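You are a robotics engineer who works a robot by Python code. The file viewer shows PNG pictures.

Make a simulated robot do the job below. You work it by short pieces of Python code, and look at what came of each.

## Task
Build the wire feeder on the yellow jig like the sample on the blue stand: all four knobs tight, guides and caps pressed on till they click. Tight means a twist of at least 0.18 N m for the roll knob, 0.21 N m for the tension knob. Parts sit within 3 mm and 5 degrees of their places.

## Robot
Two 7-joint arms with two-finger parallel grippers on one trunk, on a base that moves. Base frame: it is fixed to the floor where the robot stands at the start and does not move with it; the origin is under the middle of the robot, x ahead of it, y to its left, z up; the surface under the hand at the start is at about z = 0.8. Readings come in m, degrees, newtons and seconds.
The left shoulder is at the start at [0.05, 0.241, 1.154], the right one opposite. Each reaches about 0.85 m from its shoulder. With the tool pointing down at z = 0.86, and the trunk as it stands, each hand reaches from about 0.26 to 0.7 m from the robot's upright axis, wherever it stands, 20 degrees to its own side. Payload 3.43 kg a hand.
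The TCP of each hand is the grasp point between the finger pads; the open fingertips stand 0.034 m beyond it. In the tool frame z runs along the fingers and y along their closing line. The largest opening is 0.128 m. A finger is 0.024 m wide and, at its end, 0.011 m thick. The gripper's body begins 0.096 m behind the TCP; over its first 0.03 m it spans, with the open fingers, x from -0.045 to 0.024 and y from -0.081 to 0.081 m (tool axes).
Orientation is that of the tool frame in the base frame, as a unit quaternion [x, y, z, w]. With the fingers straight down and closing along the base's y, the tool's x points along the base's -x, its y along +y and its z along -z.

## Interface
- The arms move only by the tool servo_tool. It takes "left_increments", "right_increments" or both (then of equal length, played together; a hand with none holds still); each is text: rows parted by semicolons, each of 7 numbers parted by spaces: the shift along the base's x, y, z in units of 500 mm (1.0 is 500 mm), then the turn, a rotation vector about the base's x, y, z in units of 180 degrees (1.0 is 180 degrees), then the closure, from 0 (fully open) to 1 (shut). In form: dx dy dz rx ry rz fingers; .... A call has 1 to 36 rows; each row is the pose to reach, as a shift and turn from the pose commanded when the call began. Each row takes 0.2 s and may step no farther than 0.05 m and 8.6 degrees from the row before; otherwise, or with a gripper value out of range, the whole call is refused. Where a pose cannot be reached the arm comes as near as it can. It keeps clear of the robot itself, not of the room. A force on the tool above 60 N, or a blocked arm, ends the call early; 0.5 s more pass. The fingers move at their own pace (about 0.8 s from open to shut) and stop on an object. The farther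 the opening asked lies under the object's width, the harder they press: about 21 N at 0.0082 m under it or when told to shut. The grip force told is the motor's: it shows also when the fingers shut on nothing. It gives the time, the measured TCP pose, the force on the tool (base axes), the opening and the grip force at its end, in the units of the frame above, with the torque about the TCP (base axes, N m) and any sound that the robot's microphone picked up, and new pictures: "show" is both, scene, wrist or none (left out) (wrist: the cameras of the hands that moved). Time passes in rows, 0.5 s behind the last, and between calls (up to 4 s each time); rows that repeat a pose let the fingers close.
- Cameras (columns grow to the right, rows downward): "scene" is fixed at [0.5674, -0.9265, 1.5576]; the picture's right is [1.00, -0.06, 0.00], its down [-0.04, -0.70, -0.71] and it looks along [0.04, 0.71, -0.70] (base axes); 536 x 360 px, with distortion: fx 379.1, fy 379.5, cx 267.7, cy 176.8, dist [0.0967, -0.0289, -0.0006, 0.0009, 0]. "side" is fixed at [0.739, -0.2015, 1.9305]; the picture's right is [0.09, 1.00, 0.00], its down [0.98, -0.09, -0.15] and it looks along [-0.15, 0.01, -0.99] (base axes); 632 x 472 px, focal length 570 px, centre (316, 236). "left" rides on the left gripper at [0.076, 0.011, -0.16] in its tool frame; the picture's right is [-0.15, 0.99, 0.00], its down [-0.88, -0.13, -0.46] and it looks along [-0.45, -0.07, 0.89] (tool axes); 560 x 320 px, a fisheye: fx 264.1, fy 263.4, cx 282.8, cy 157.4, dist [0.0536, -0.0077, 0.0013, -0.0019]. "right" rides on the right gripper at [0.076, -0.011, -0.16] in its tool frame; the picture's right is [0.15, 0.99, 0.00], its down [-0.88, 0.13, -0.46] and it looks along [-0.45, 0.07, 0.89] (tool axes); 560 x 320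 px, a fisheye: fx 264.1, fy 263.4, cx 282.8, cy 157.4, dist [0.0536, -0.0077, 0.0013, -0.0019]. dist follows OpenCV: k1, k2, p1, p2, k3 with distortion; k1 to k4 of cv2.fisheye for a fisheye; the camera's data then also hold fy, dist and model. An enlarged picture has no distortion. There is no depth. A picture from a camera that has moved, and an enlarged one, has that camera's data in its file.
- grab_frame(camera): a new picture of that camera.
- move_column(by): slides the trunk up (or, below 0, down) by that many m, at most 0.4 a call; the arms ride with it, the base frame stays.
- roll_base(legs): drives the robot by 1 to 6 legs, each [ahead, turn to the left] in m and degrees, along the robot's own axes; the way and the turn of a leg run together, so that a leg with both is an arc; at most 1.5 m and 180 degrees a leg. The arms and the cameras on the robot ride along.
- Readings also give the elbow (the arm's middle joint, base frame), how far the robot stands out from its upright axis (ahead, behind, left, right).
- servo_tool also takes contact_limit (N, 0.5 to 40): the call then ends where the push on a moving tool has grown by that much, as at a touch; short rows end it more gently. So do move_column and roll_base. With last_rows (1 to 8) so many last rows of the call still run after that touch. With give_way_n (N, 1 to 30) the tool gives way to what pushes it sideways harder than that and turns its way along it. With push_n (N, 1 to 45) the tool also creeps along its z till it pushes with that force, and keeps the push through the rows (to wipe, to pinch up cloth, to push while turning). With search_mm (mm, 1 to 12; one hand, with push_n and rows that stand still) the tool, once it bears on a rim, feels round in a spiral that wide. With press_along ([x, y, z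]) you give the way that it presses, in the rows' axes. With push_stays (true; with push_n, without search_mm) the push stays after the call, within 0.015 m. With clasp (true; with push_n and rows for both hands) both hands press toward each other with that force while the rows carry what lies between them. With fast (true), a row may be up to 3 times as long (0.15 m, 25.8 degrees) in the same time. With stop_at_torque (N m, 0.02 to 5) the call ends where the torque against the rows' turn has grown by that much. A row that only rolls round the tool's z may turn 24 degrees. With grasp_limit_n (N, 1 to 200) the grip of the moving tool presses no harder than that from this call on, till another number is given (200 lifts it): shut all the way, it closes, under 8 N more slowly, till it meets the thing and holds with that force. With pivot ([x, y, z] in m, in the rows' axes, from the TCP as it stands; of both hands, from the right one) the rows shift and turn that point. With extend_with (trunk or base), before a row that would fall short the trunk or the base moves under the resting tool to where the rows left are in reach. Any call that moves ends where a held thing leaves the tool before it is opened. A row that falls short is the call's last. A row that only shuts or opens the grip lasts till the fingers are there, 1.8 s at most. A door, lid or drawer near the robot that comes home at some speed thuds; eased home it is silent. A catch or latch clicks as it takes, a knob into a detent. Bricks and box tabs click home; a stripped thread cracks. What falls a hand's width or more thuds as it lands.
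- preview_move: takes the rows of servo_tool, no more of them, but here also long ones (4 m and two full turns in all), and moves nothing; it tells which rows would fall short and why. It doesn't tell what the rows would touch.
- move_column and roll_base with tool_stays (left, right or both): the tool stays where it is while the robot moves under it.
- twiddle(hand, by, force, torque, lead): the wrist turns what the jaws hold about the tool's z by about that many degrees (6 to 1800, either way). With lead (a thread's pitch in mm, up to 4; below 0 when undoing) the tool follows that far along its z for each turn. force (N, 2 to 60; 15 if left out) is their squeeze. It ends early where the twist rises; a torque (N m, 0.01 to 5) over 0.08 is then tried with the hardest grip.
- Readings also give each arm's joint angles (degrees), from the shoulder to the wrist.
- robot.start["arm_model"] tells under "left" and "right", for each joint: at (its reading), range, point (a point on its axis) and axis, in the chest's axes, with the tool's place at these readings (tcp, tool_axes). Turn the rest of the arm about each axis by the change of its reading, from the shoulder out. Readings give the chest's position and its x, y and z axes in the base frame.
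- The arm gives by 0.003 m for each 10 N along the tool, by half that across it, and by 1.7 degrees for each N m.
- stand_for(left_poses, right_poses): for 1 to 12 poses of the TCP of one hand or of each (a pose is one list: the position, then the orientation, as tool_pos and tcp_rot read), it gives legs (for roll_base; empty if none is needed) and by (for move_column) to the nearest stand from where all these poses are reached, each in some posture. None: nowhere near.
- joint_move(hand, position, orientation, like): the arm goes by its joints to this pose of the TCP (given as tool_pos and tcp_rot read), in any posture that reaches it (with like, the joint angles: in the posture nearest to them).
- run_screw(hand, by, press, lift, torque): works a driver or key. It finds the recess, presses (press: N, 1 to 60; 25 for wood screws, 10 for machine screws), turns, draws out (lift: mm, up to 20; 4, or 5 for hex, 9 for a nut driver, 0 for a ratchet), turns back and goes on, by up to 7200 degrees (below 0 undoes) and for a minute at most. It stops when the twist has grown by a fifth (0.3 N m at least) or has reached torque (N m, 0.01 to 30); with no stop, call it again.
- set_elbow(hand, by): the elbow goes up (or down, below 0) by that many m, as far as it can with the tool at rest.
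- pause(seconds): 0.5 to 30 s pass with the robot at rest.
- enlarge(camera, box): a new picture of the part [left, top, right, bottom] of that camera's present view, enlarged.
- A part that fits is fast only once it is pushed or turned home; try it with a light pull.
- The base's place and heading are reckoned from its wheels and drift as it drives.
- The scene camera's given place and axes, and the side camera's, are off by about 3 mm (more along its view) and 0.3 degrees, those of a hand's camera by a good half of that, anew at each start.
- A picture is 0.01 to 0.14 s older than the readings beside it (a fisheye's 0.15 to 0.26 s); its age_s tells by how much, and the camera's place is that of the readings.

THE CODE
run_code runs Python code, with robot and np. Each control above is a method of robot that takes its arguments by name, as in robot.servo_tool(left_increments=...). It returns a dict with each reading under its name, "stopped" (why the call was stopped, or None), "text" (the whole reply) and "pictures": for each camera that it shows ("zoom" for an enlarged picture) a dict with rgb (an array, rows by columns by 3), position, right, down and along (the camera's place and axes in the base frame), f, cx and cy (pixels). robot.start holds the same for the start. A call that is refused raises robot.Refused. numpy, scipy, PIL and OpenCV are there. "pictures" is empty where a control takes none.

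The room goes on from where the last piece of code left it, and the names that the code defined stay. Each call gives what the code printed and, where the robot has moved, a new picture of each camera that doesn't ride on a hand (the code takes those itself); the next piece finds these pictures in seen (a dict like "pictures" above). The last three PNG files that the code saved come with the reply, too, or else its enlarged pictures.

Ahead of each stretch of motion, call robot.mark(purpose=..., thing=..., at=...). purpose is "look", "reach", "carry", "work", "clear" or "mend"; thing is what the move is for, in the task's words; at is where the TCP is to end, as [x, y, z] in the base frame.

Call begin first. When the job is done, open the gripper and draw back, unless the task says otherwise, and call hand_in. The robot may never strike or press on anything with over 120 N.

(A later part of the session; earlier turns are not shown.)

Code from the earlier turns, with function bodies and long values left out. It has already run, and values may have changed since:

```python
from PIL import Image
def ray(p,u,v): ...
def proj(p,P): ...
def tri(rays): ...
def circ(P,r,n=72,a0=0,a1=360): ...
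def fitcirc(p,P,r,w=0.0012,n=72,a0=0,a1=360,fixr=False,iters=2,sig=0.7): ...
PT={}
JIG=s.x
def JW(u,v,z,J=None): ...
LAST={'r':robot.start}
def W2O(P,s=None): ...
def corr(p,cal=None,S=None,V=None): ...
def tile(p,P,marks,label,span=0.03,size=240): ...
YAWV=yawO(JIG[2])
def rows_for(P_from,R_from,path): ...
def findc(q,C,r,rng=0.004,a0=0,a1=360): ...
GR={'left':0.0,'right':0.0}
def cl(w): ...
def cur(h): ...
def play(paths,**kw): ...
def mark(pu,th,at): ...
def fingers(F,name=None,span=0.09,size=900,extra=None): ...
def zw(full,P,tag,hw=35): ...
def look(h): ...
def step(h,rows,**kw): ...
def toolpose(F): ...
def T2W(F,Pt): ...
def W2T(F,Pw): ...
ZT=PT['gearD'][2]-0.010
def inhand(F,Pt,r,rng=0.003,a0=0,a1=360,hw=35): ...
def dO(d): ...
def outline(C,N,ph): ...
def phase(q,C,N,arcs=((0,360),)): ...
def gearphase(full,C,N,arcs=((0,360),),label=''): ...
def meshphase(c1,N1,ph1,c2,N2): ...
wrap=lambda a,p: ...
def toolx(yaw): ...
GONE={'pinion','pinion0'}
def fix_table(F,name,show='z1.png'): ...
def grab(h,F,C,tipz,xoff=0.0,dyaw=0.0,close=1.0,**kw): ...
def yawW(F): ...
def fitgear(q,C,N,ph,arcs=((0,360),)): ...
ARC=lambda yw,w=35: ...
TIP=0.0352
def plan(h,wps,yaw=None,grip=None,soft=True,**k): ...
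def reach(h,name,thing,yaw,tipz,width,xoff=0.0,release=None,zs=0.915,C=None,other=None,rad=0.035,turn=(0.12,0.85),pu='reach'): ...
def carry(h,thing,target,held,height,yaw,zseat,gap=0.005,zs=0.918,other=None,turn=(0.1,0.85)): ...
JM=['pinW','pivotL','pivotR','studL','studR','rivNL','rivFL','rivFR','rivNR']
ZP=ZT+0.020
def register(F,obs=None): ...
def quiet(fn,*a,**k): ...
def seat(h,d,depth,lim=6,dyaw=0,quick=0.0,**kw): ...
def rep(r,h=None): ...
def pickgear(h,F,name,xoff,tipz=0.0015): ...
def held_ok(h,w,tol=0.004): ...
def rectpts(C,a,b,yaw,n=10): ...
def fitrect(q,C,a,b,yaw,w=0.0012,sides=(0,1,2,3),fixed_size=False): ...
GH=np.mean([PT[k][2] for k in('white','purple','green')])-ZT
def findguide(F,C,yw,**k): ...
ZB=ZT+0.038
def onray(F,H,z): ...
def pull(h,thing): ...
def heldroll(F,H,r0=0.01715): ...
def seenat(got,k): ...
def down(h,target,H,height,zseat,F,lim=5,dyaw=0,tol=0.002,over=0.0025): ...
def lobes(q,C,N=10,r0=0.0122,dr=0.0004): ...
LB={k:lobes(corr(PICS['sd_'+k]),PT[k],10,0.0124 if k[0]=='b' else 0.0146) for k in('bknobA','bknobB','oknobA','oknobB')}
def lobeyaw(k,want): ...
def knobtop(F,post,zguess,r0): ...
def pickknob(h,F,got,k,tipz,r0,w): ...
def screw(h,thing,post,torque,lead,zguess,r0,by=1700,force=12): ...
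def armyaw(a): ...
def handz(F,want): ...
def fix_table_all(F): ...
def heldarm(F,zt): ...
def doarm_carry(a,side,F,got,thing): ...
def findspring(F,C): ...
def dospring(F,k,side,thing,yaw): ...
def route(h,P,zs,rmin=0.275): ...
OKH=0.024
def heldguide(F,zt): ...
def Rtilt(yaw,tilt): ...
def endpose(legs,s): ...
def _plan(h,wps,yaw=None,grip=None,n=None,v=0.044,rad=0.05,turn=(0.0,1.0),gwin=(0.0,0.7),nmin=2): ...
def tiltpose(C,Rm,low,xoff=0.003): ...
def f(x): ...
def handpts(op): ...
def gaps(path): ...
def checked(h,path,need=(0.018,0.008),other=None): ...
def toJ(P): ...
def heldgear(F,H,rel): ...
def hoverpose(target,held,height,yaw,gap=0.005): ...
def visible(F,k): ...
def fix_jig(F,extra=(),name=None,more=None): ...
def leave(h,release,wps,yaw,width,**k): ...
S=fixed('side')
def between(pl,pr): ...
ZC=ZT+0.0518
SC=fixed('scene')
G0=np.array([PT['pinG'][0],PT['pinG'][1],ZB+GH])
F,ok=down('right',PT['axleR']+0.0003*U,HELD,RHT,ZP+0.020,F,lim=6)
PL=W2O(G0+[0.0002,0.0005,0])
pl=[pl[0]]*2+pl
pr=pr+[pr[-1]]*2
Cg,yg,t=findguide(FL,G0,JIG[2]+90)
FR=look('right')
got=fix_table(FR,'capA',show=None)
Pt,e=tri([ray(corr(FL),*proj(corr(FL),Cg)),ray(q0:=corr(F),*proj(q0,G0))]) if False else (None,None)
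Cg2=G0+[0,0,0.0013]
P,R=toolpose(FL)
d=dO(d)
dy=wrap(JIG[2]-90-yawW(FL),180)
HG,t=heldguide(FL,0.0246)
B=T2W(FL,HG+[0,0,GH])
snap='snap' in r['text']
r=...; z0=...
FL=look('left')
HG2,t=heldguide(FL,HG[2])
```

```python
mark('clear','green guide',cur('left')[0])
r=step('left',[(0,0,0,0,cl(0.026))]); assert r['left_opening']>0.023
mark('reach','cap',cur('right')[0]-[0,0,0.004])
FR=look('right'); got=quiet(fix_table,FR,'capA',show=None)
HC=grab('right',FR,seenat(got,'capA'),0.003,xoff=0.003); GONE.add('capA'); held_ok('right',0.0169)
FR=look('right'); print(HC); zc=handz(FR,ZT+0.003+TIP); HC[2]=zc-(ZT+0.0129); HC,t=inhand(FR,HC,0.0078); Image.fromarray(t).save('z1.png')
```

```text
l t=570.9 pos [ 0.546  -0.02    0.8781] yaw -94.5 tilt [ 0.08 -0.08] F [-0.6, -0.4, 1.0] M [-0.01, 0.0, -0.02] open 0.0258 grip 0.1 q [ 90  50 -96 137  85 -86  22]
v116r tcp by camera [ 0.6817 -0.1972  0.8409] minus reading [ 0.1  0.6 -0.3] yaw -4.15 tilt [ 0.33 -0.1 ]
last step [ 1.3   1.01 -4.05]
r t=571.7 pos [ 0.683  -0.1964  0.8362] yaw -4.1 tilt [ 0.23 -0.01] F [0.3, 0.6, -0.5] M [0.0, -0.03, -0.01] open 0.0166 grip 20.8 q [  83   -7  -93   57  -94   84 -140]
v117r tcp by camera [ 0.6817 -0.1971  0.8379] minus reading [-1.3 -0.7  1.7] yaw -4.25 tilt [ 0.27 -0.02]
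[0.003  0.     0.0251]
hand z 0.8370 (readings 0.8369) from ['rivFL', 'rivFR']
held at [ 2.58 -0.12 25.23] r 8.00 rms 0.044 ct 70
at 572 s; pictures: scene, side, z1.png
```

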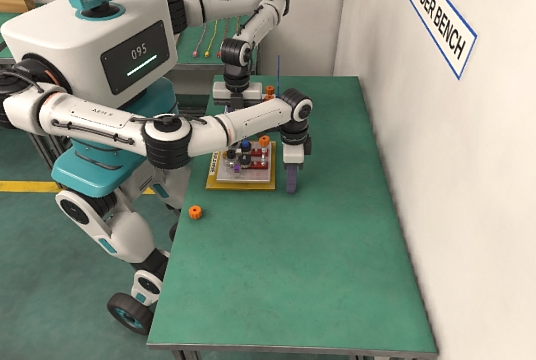

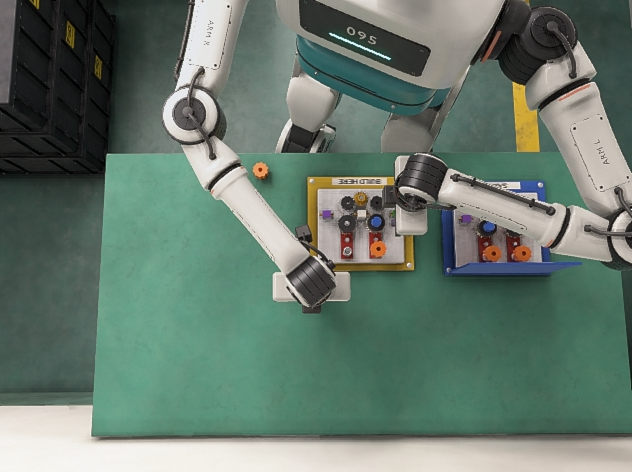

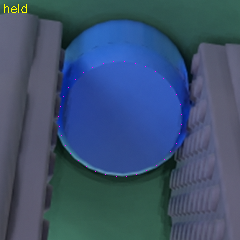

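```python
HC[0]+=0.0002; HC[1]=0
A=cur('left')[0]
pl=plan('left',[[A[0],A[1],0.955],[0.68,0.02,1.03],[0.76,0.17,1.06]],None,0.0,rad=0.04,gwin=(0.3,0.9),soft=False)
PR=hoverpose(PT['axleR'],HC,0.0128,YAWV)
pr=plan('right',route('right',PR,0.93),YAWV,rad=0.03)
pr=[(cur('right')[0],cur('right')[1],GR['right'])]*5+pr
n=max(len(pl),len(pr)); print(len(pl),len(pr),PR); pl=pl+[pl[-1]]*(n-len(pl)); pr=pr+[pr[-1]]*(n-len(pr))
bt=between(pl,pr); print(bt); g1,g2=gaps(pl),gaps(pr); print(g1,g2)
pv=robot.preview_move(left_increments=rows_for(*cur('left'),pl),right_increments=rows_for(*cur('right'),pr))['text']; print(pv)
assert bt.min()>0.07 and g1[0]>0.03 and g1[1]>0.05 and pv.startswith('every')
mark('carry','cap',[PR[0],PR[1],ZC+0.0128+HC[2]])
r=play({'left':pl,'right':pr})
F=look('right'); fix_jig(F); H2,t=inhand(F,HC,0.0078); Image.fromarray(t).save('z1.png')
B=T2W(F,HC+[0,0,0.0128]); print('to target',np.round((PT['axleR']-B)*1e3,2))
fingers(F,'z2.png',span=0.07,size=600)
```

```text
14 18 [ 0.5599 -0.1188  0.902 ]
[0.076 0.075 0.079 0.092 0.096 0.103 0.119 0.146 0.165 0.178 0.192 0.209 0.219 0.225 0.229 0.231 0.231 0.231]
(np.float64(0.0442), np.float64(0.1372)) (np.float64(0.1415), np.float64(0.2283))
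every row is in reach
l t=575.4 pos [0.7603 0.1701 1.0596] yaw -94.5 tilt [ 0.08 -0.08] F [-0.3, 0.6, -0.2] M [-0.02, -0.03, -0.03] open 0.1279 grip 0.2 q [ 110   76  -84   99  100 -114  -40]
r t=575.4 pos [ 0.5604 -0.1199  0.9032] yaw -4.0 tilt [-0.01 -0.23] F [-0.6, 0.1, -0.4] M [-0.02, -0.03, -0.02] open 0.0166 grip 21.2 q [  90   -2  -90   93  -90   91 -110]
v118r tcp by camera [ 0.561  -0.1211  0.9041] minus reading [ 0.6 -1.2  0.9] yaw -4.33 tilt [ 0.06 -0.25]
view offset [-2.9   2.27 -0.44] [ 0.04 -0.08  0.08] res {'pivotR': 0.06, 'studR': 0.08, 'rivNL': 0.01, 'rivFL': 0.05, 'kR': 0.03, 'kL': 0.04}
held at [ 2.84  0.04 25.23] r 7.78 rms 0.018 ct 66
to target [ 1.51 -0.15 -6.68]
at 575 s; pictures: scene, side, z1.png, z2.png
```

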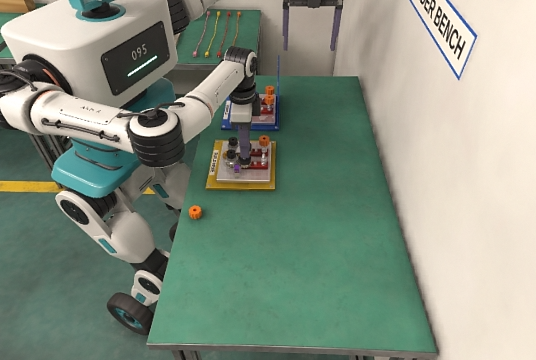

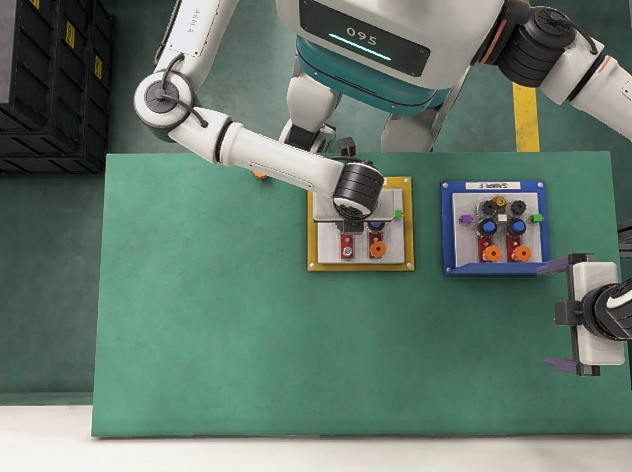

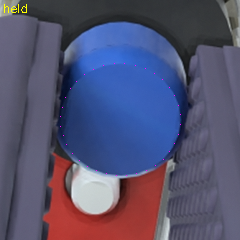

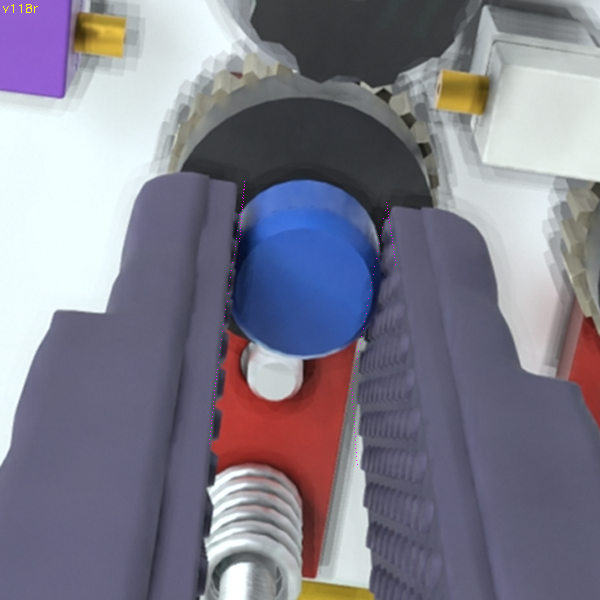

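```python
HC=H2; B=T2W(F,HC+[0,0,0.0128])
mark('work','cap',cur('right')[0]-[0,0,B[2]-ZC])
r=seat('right',dO(PT['axleR']-B),B[2]-ZC+0.003,lim=6); snap='snap' in r['text']
F=look('right'); fix_jig(F); H2,t=inhand(F,HC,0.0078)
print('cap top',np.round((T2W(F,H2)-[PT['axleR'][0],PT['axleR'][1],ZT])*1e3,2),snap)
fingers(F,'z2.png',span=0.07,size=600)
```

```text
r t=577.2 pos [ 0.5606 -0.1191  0.8889] yaw -4.0 tilt [ 0.11 -0.23] F [-0.5, -0.8, -0.3] M [0.02, -0.04, 0.0] open 0.0166 grip 21.3 q [  89   -2  -91   93  -92   89 -110]
  | heard: snap
  | stopped in row 5 (right hand): the force on the tool changed by as much as was asked; the commanded pose now lies on the row's line, as far along as the tool got
sank 14.3 of 18.0 mm
v119r tcp by camera [ 0.5614 -0.1191  0.8893] minus reading [0.8 0.  0.4] yaw -4.16 tilt [ 0.17 -0.22]
view offset [-1.33  0.36 -0.28] [ 0.04 -0.   -0.1 ] res {'pivotR': 0.05, 'rivNL': 0.01, 'rivFL': 0.02, 'kR': 0.04, 'kL': 0.01}
held at [ 2.54 -0.08 25.23] r 7.96 rms 0.044 ct 79
cap top [ 0.51 -0.07 64.96] True
at 577 s; pictures: scene, side, z2.png
```

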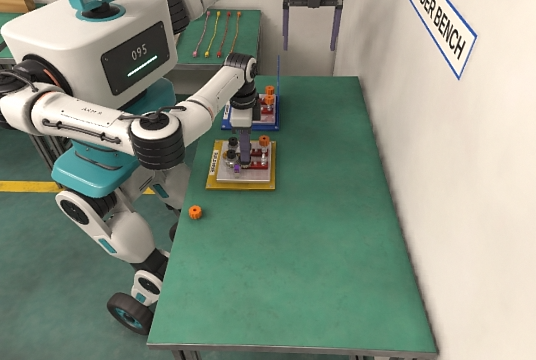

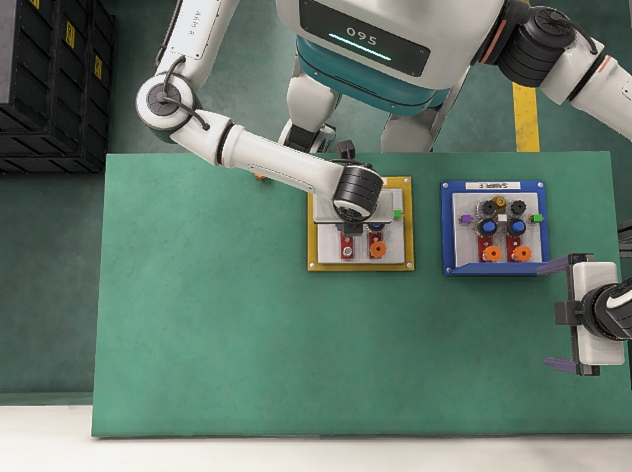

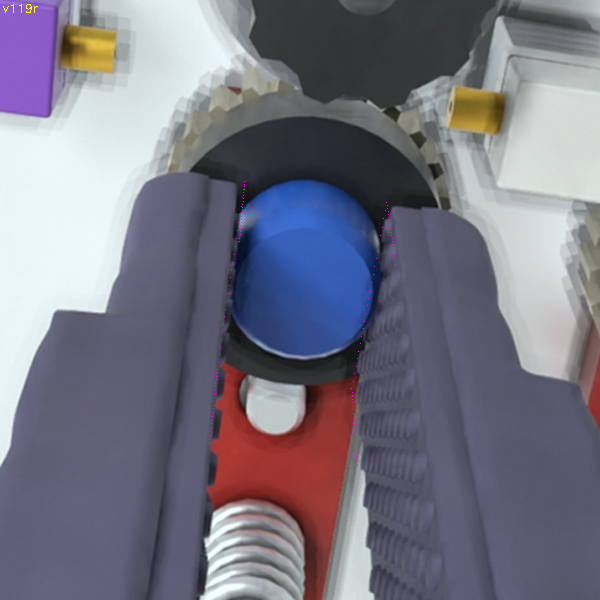

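```python
def rollintool(F):
    C=T2W(F,HC+[0,0,0.0131]); p=zw(F,C,'rl',45); q=corr(p); yw=yawW(F)
    C2,_,_,_=fitcirc(q,C,0.01715,w=0.001,n=30,a0=yw+150,a1=yw+210,fixr=True,iters=2)
    return np.round(W2T(F,C2)*1e3,2),tile(p,C,[],'roll',span=0.05,size=500)
a,t1=rollintool(F); z0=cur('right')[0][2]
r=pull('right','cap'); print('rose %.2f'%((cur('right')[0][2]-z0)*1e3))
F=look('right'); fix_jig(F); H2,t=inhand(F,HC,0.0078); b,t2=rollintool(F); print(a,b)
print('cap top',np.round((T2W(F,H2)-[PT['axleR'][0],PT['axleR'][1],ZT])*1e3,2))
Image.fromarray(np.hstack([t1,t2])).save('z1.png')
```

```text
r t=578.1 pos [ 0.5597 -0.1189  0.8897] yaw -4.0 tilt [-0.01 -0.23] F [-0.5, 1.1, -2.1] M [0.01, -0.01, 0.01] open 0.0166 grip 20.9 q [  89   -2  -91   92  -92   90 -111]
rose 0.80
v120r tcp by camera [ 0.5609 -0.1201  0.8889] minus reading [ 1.2 -1.2 -0.8] yaw -4.22 tilt [-0.06 -0.21]
view offset [-1.22  1.14  0.34] [ 0.06 -0.15 -0.07] res {'pivotR': 0.05, 'rivNL': 0.02, 'rivFL': 0.03, 'kR': 0.04, 'kL': 0.05}
held at [ 2.54 -0.08 25.23] r 7.96 rms 0.040 ct 82
[ 2.41  0.14 38.33] [ 2.38  0.15 38.33]
cap top [ 0.52 -0.19 65.36]
at 578 s; pictures: scene, side, z1.png
```

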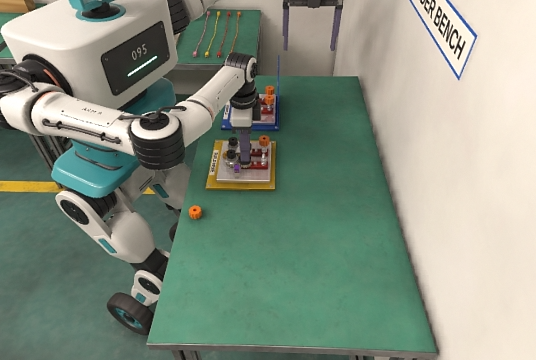

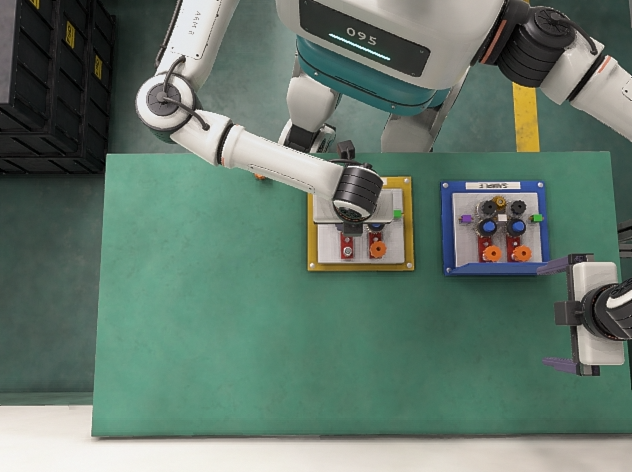

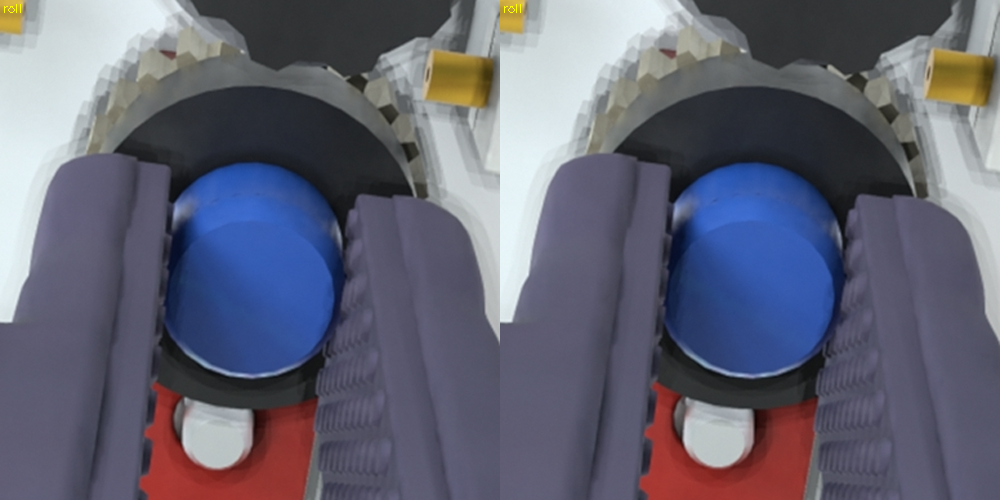

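```python
am=robot.start['arm_model']['right']
print(am if not isinstance(am,dict) else {k:(v if k in('tcp',) else None) for k,v in am.items()})
try:
    for j in am['joints']: print(j)
except Exception as e: print(am)
print([l for l in LAST['r']['text'].splitlines() if 'allow' in l])
print(LB, lobeyaw('oknobA',-5), lobeyaw('oknobA',30))
p=zw(SC,PT['oknobA'],'ok',hw=14); q=corr(p); C,r2,rms=findc(q,PT['oknobA'],0.0043,0.003); print('oknobA by scene',np.round((C-PT['oknobA'])*1e3,2),r2,rms)
Image.fromarray(tile(p,C,proj(q,circ(C,r2,24)),'knob',span=0.05,size=450)).save('z1.png')
```

```text
{'at': None, 'range': None, 'point': None, 'axis': None, 'slides': None, 'tcp': [0.4027, -0.3336, 0.004], 'tool_axes': None}
{'at': [-24.89, 127.55, 46.85, 96.34, -54.12, 100.02, -147.37], 'range': [[-66.0, 170.0], [-23.0, 147.0], [-147.0, 147.0], [2.0, 144.0], [-164.0, 164.0], [-115.0, 115.0], [-172.0, 172.0]], 'point': [[0.05, -0.1768, 0.0], [0.05, -0.2412, 0.0], [0.0739, -0.3149, 0.0514], [0.1468, -0.478, 0.1761], [0.2335, -0.442, 0.2044], [0.4029, -0.3339, 0.24], [0.4028, -0.3339, 0.185]], 'axis': [[0.0, -1.0, 0.0], [-0.9071, 0.0, 0.4208], [0.2565, -0.7928, 0.5529], [-0.4336, 0.4169, 0.7989], [0.8302, 0.5295, 0.1743], [-0.538, 0.843, 0.0018], [-0.0006, 0.0017, -1.0]], 'slides': [False, False, False, False, False, False, False], 'tcp': [0.4027, -0.3336, 0.004], 'tool_axes': [[-1.0, 0.0014, 0.0006], [0.0014, 1.0, 0.0017], [-0.0006, 0.0017, -1.0]]}
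["right joints allow a turn about the tool's z of: [280.0, -60.0]"]
{'bknobA': np.float64(5.828399283840289), 'bknobB': np.float64(30.277804241126717), 'oknobA': np.float64(25.129149840346155), 'oknobB': np.float64(28.228701510704347)} -10.246098600576953 25.753901399423047
oknobA by scene [-0.03 -0.27  0.  ] 0.004298774582974234 0.009458808033373244
at 578 s; pictures: z1.png
```

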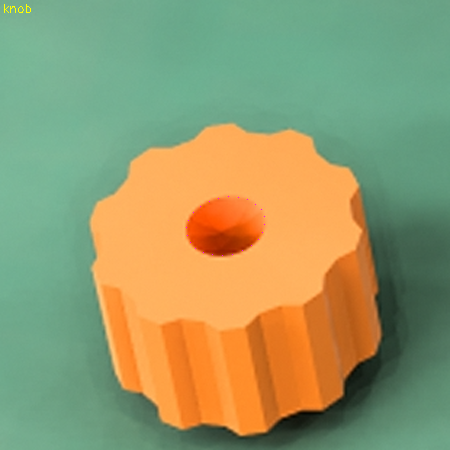

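```python
mark('clear','cap',cur('right')[0]-[0,0,0.001])
r=step('right',[(0,0,-0.0018,0,None),(0,0,-0.0018,0,cl(0.027))]); assert r['right_opening']>0.024
yk=lobeyaw('oknobA',-5)
P=W2O(PT['oknobA']); P[2]=ZT+0.012+TIP
mark('reach','tension knob',P)
path=plan('right',route('right',P,0.93),yk,cl(0.046),rad=0.03,gwin=(0.25,0.55),turn=(0.15,0.8))
r=checked('right',path)
F=look('right'); got=fix_table(F,'oknobA'); print('knob in tool',np.round(W2T(F,seenat(got,'oknobA'))*1e3,2)); fingers(F,'z2.png',span=0.08,size=500)
```

```text
r t=578.8 pos [ 0.5617 -0.1188  0.8889] yaw -4.0 tilt [-0.01 -0.23] F [-0.6, 0.7, 1.6] M [0.0, -0.03, 0.01] open 0.0268 grip 0.1 q [  88   -2  -91   92  -92   89 -111]
14 rows; every row is in reach ; gaps to sign, wall (np.float64(0.1385), np.float64(0.3546))
r t=581.8 pos [ 0.4288 -0.28    0.8458] yaw -10.4 tilt [0.27 0.44] F [-0.4, -0.4, -0.3] M [-0.01, 0.01, 0.02] open 0.0459 grip 0.0 q [  81   39  -93  128 -100   88 -108]
elbow [0.2668, -0.5355, 1.0963]
v121r tcp by camera [ 0.4297 -0.2823  0.8467] minus reading [ 0.9 -2.3  0.9] yaw -10.60 tilt [0.26 0.32]
oknobA d [ 0.74 -1.64] r 4.34 rms 0.006 ct 66 ok
rivNR d [ 0.72 -1.65] r 4.93 rms 0.019 ct 151 ok
view offset [-0.7   1.54 -0.03] [0.03 0.01 0.01] res {'oknobA': 0.01, 'rivNR': 0.01}
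knob in tool [-0.75  0.36 23.87]
at 582 s; pictures: scene, side, z1.png, z2.png
```

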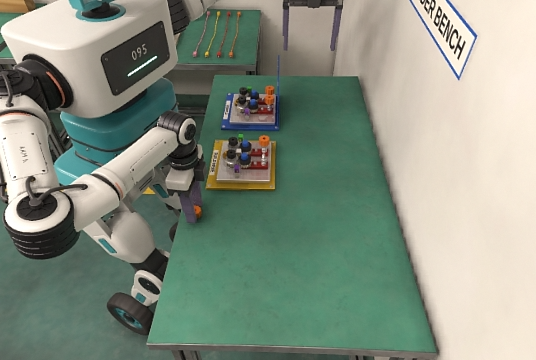

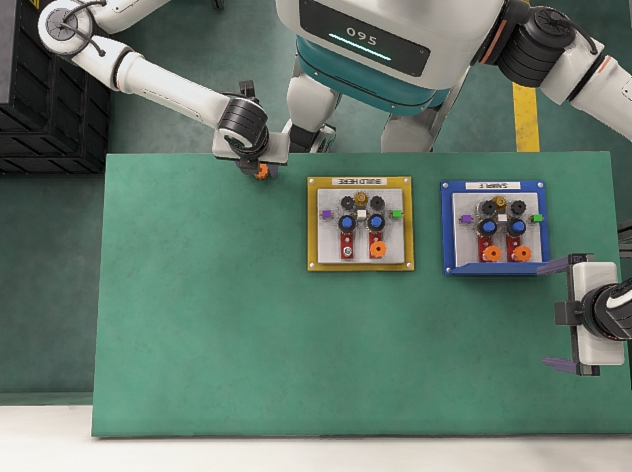

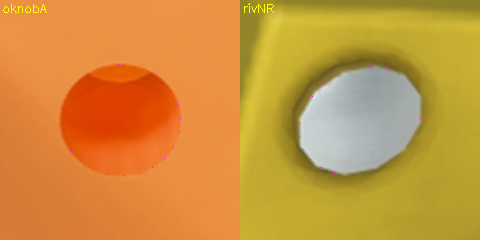

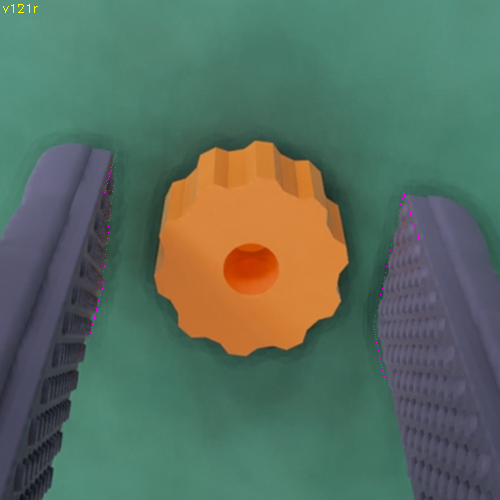

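```python
C=JW(0.02,0,ZP+0.03); p=zw(S,C,'jig',hw=58); t1=tile(p,C,[],'jig',span=0.175,size=760)
Cs=(PT['s_capL']+PT['s_capR'])/2; Cs[2]=C[2]; p=zw(S,Cs,'smp',hw=58); t2=tile(p,Cs,[],'sample',span=0.175,size=760)
Image.fromarray(np.hstack([t1,t2])).save('z1.png')
HK=pickknob('right',F,got,'oknobA',0.010,0.0043,0.029); print(HK)
```

```text
last step [ 0.91  0.35 -2.64]
r t=582.7 pos [ 0.4297 -0.2812  0.843 ] yaw -10.4 tilt [0.27 0.44] F [1.0, -1.1, 0.6] M [-0.06, 0.01, 0.01] open 0.029 grip 20.9 q [  81   38  -93  128 -101   87 -108]
v122r tcp by camera [ 0.4313 -0.2811  0.8436] minus reading [1.6 0.1 0.6] yaw -10.61 tilt [0.17 0.3 ]
held at [-0.3  -0.08 20.56] r 4.32 rms 0.007 ct 73
[-0.0003 -0.0001  0.0206]
at 583 s; pictures: scene, side, z1.png
```

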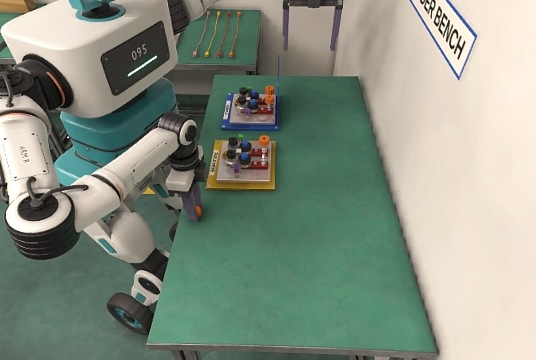

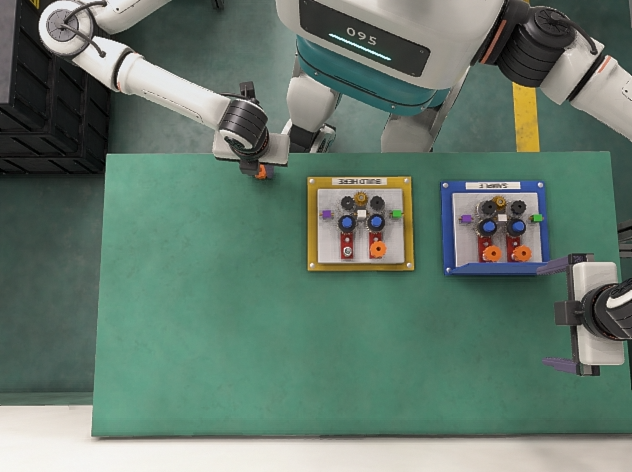

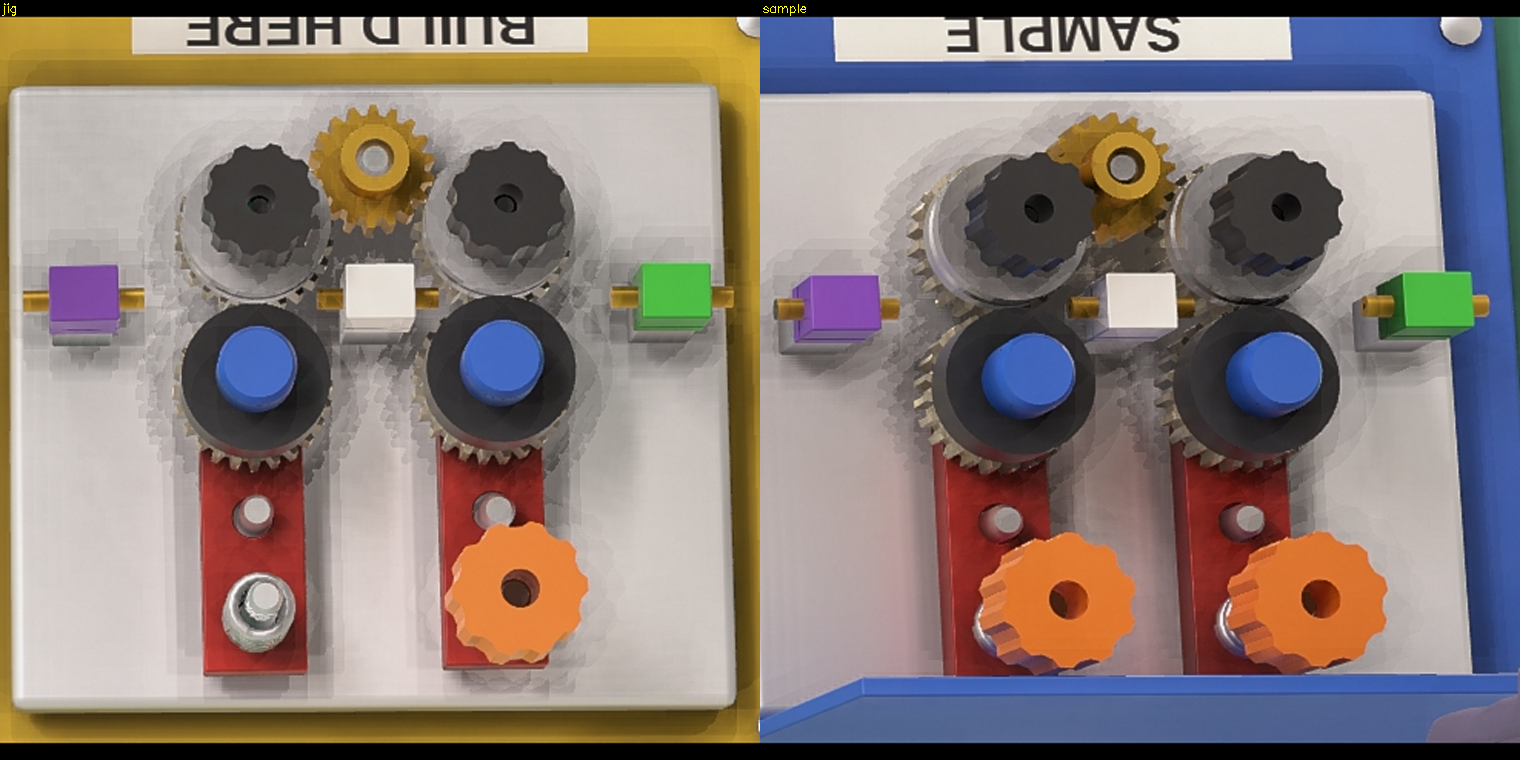

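```python
JM=[k for k in JM if k!='studR']
P=hoverpose(PT['studR'],HK,OKH,yk)
mark('carry','tension knob',[P[0],P[1],P[2]-0.005-0.0078])
path=plan('right',route('right',P,0.938),yk,rad=0.022)
r=checked('right',path)
F=look('right'); fix_jig(F,name='z1.png'); HK,t=inhand(F,HK,0.0043)
d=PT['studR']-T2W(F,HK+[0,0,OKH]); print('to target',np.round(d*1e3,2)); fingers(F,'z2.png',span=0.08,size=600)
```

```text
15 rows; every row is in reach ; gaps to sign, wall (np.float64(0.1331), np.float64(0.3037))
r t=585.8 pos [ 0.6126 -0.121   0.9171] yaw -10.0 tilt [-0.25 -0.21] F [0.1, 0.6, -0.7] M [0.0, 0.0, 0.01] open 0.029 grip 21.2 q [  92   -7  -89   78  -88   92 -114]
elbow [0.4264, -0.3568, 1.1445]
v123r tcp by camera [ 0.6117 -0.1227  0.9156] minus reading [-0.9 -1.7 -1.5] yaw -10.12 tilt [-0.18 -0.43]
view offset [-1.09  1.55  1.42] [ 0.1  -0.03 -0.06] res {'pivotL': 0.05, 'pivotR': 0.07, 'rivFL': 0.07, 'kL': 0.05, 'oL': 0.06}
held at [-0.3   0.01 20.56] r 4.34 rms 0.010 ct 73
to target [-0.39 -0.47 -6.8 ]
at 586 s; pictures: scene, side, z1.png, z2.png
```

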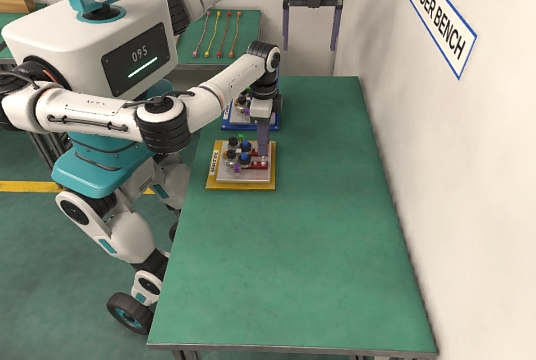

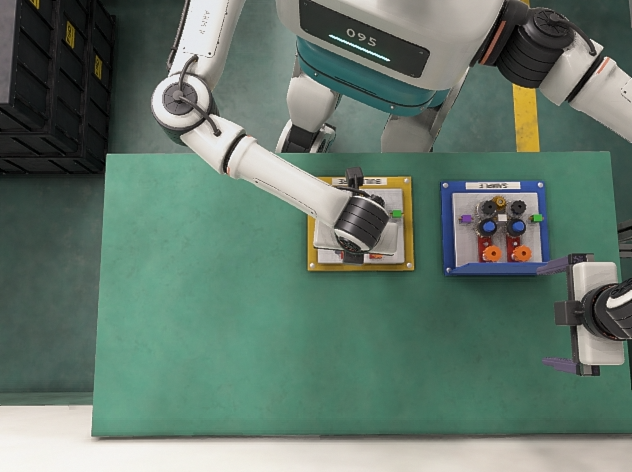

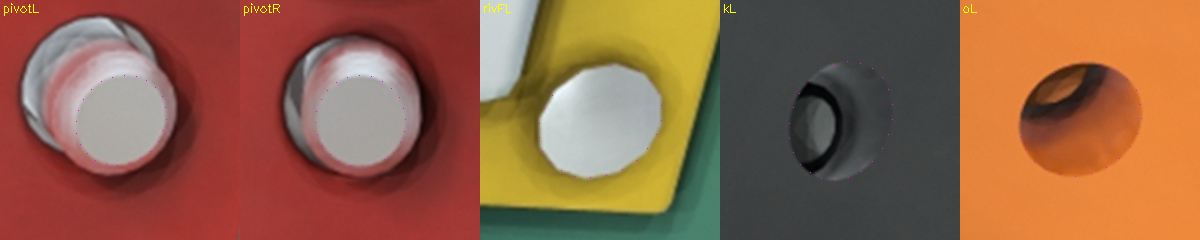

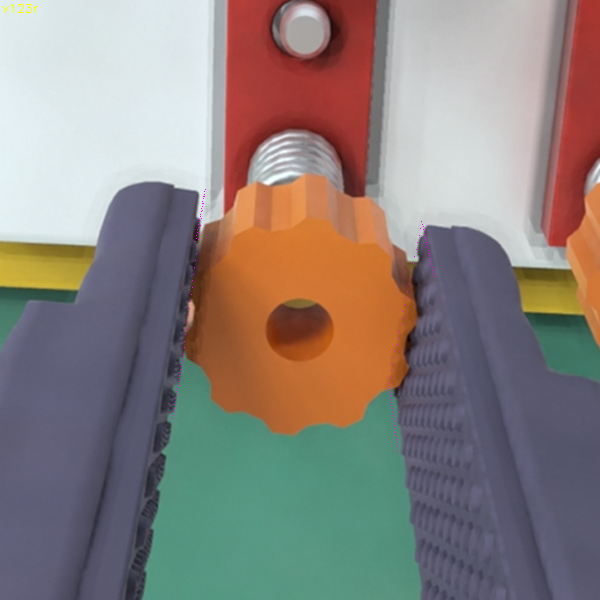

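```python
r=seat('right',dO(d),-d[2]+0.012,lim=3.5)
F=look('right'); fix_jig(F); H2,t=inhand(F,HK,0.0043)
print('underside from stud tip',np.round((T2W(F,H2+[0,0,OKH])-PT['studR'])*1e3,2)); fingers(F,'z2.png',span=0.08,size=600)
```

```text
r t=587.5 pos [ 0.611  -0.1221  0.9024] yaw -10.0 tilt [-0.25 -0.21] F [-0.8, -2.0, 0.9] M [0.03, -0.09, -0.02] open 0.029 grip 20.8 q [  91   -6  -90   78  -89   90 -114]
  | stopped in row 5 (right hand): the force on the tool changed by as much as was asked; the commanded pose now lies on the row's line, as far along as the tool got
sank 14.7 of 18.8 mm
v124r tcp by camera [ 0.6106 -0.1222  0.903 ] minus reading [-0.4 -0.1  0.6] yaw -10.11 tilt [-0.07 -0.26]
view offset [-0.64  0.66 -0.11] [ 0.01  0.   -0.07] res {'pivotL': 0.04, 'pivotR': 0.07, 'rivFL': 0.03, 'kL': 0.05, 'oL': 0.08}
held at [-0.3  -0.05 20.56] r 4.35 rms 0.007 ct 74
underside from stud tip [-0.37 -0.17 -7.32]
at 587 s; pictures: scene, side, z2.png
```

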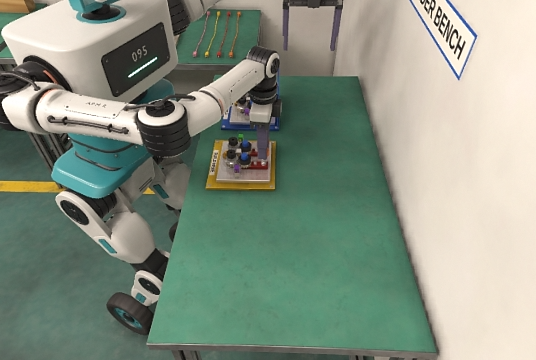

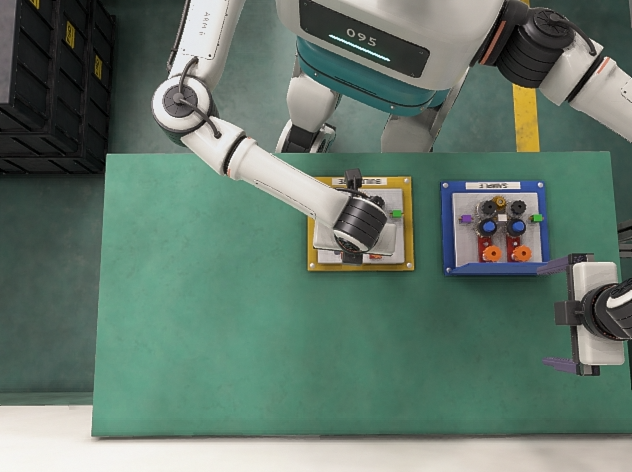

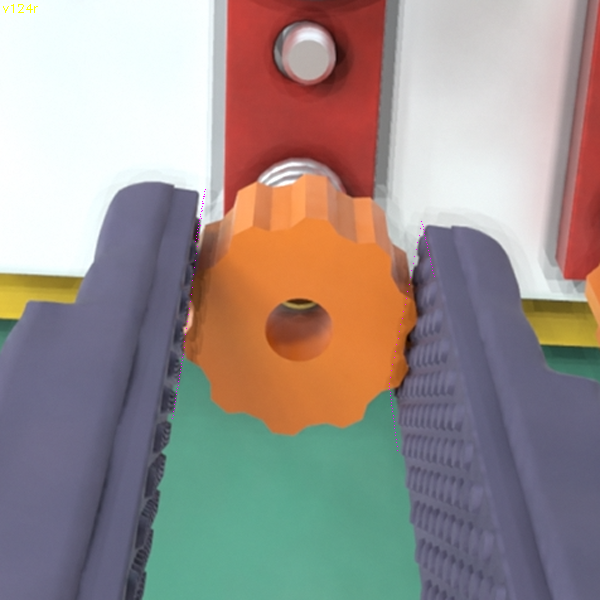

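```python
r,z=screw('right','tension knob',PT['studR'],0.265,1.25,ZT+0.079,0.0043)
```

```text
r t=649.6 pos [ 0.6108 -0.1214  0.9   ] yaw 79.1 tilt [-0.61  0.38] F [0.5, 0.4, -0.1] M [-0.04, 0.0, 0.01] open 0.0448 grip 0.1 q [ 95  -6 -96  78 -83  85 156]
  | fingers rolled: 1170.0
  | strokes: 7
v125r tcp by camera [ 0.6114 -0.1218  0.9005] minus reading [ 0.6 -0.4  0.5] yaw 79.12 tilt [-0.57  0.47]
view offset [-0.72 -0.59 -0.84] [-0.02 -0.02 -0.06] res {'pivotL': 0.06, 'pivotR': 0.42, 'rivFR': 0.03, 'rivNR': 0.1, 'kR': 0.02, 'oL': 0.12}
knob top 78.64 mm above table, miss 0.06, r 4.36 rms 0.009
at 650 s; pictures: scene, side, z2.png
```

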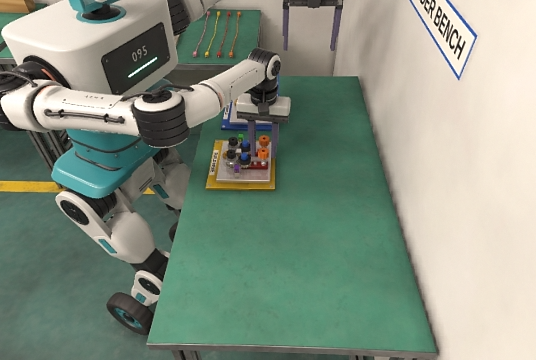

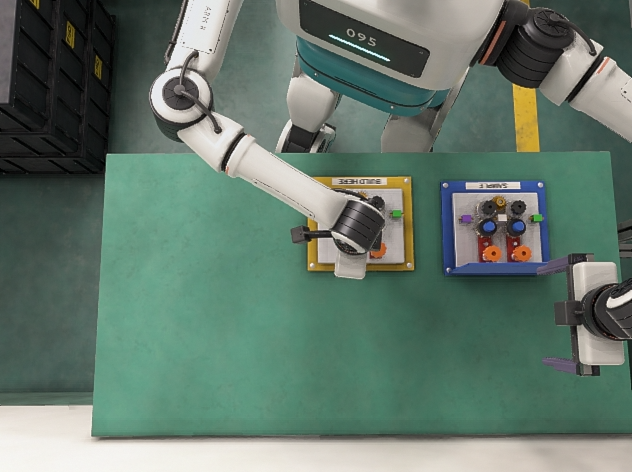

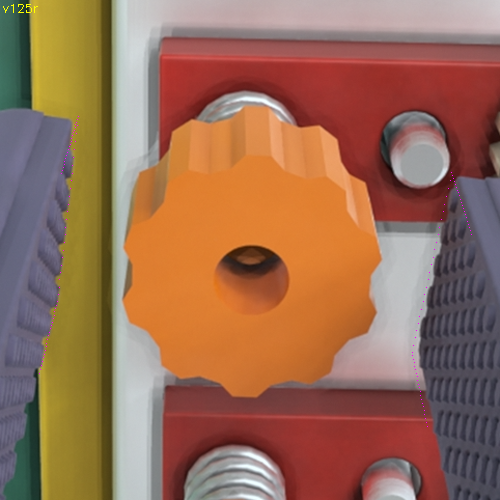

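```python
r,z=screw('right','tension knob',PT['studR'],0.265,1.25,ZT+0.078,0.0043,by=800)
```

```text
r t=691.3 pos [ 0.611  -0.1213  0.8995] yaw 176.3 tilt [-0.68  0.14] F [0.3, -0.2, 0.3] M [0.04, 0.0, 0.02] open 0.0448 grip 0.1 q [ 93  -6 -94  78 -85  87  59]
  | fingers rolled: 306.0
  | strokes: 5
  | stopped: the twist at the wrist rose to the torque asked for
v126r tcp by camera [ 0.6105 -0.1217  0.8987] minus reading [-0.5 -0.4 -0.8] yaw 176.13 tilt [-0.69  0.25]
dropped pivotR 5.2
view offset [ 0.7  -0.04  0.66] [ 0.   -0.01 -0.02] res {'rivFL': 0.01, 'rivFR': 0.01}
knob top 78.28 mm above table, miss 0.05, r 4.36 rms 0.006
at 691 s; pictures: scene, side, z2.png
```

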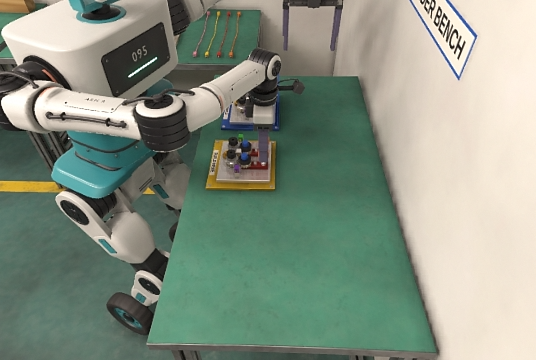

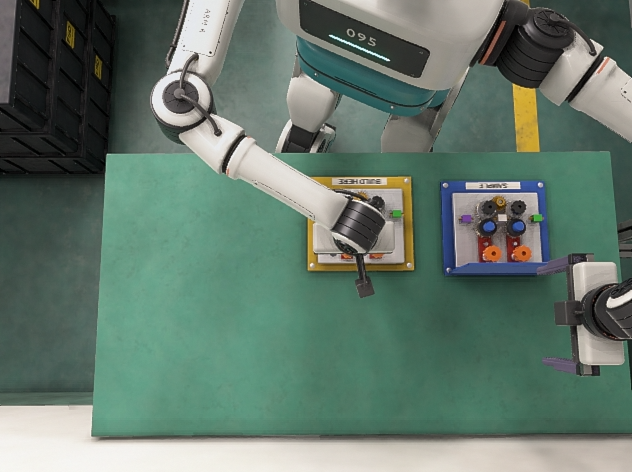

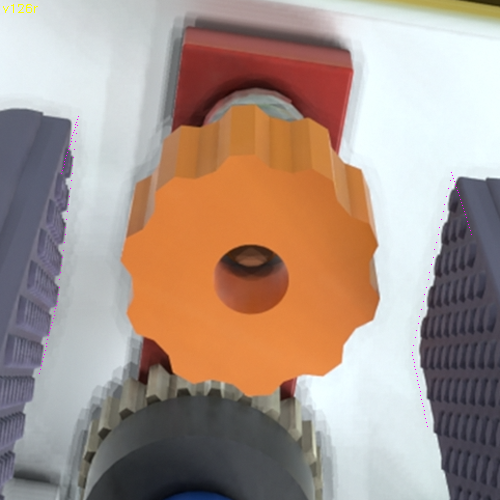

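```python
A=cur('right')[0]; E=[0.56,-0.40,1.05]
mark('clear','tension knob',E)
path=plan('right',[[A[0],A[1],0.97],E],None,0.0,rad=0.04,gwin=(0.3,0.9),soft=False)
r=checked('right',path)
C=JW(0.02,0,ZP+0.03); p=zw(S,C,'jig',hw=58); t1=tile(p,C,[],'jig',span=0.185,size=760)
Cs=(PT['s_capL']+PT['s_capR'])/2; Cs[2]=C[2]; p=zw(S,Cs,'smp',hw=58); t2=tile(p,Cs,[],'sample',span=0.185,size=760)
Image.fromarray(np.hstack([t1,t2])).save('z1.png')
p=zw(SC,C,'jig',hw=42); t1=tile(p,C,[],'jig',span=0.15,size=760)
p=zw(SC,Cs,'smp',hw=36); t2=tile(p,Cs,[],'sample',span=0.15,size=760)
Image.fromarray(np.hstack([t1,t2])).save('z2.png')
```

```text
13 rows; every row is in reach ; gaps to sign, wall (np.float64(0.1269), np.float64(0.2333))
r t=694.4 pos [ 0.5605 -0.4005  1.0493] yaw 176.1 tilt [-0.11  0.  ] F [1.1, -0.4, 0.0] M [0.03, 0.03, 0.0] open 0.1259 grip 0.1 q [107  32 -87  85 -76 103  30]
elbow [0.2927, -0.5128, 1.2195]
at 694 s; pictures: scene, side, z1.png, z2.png
```

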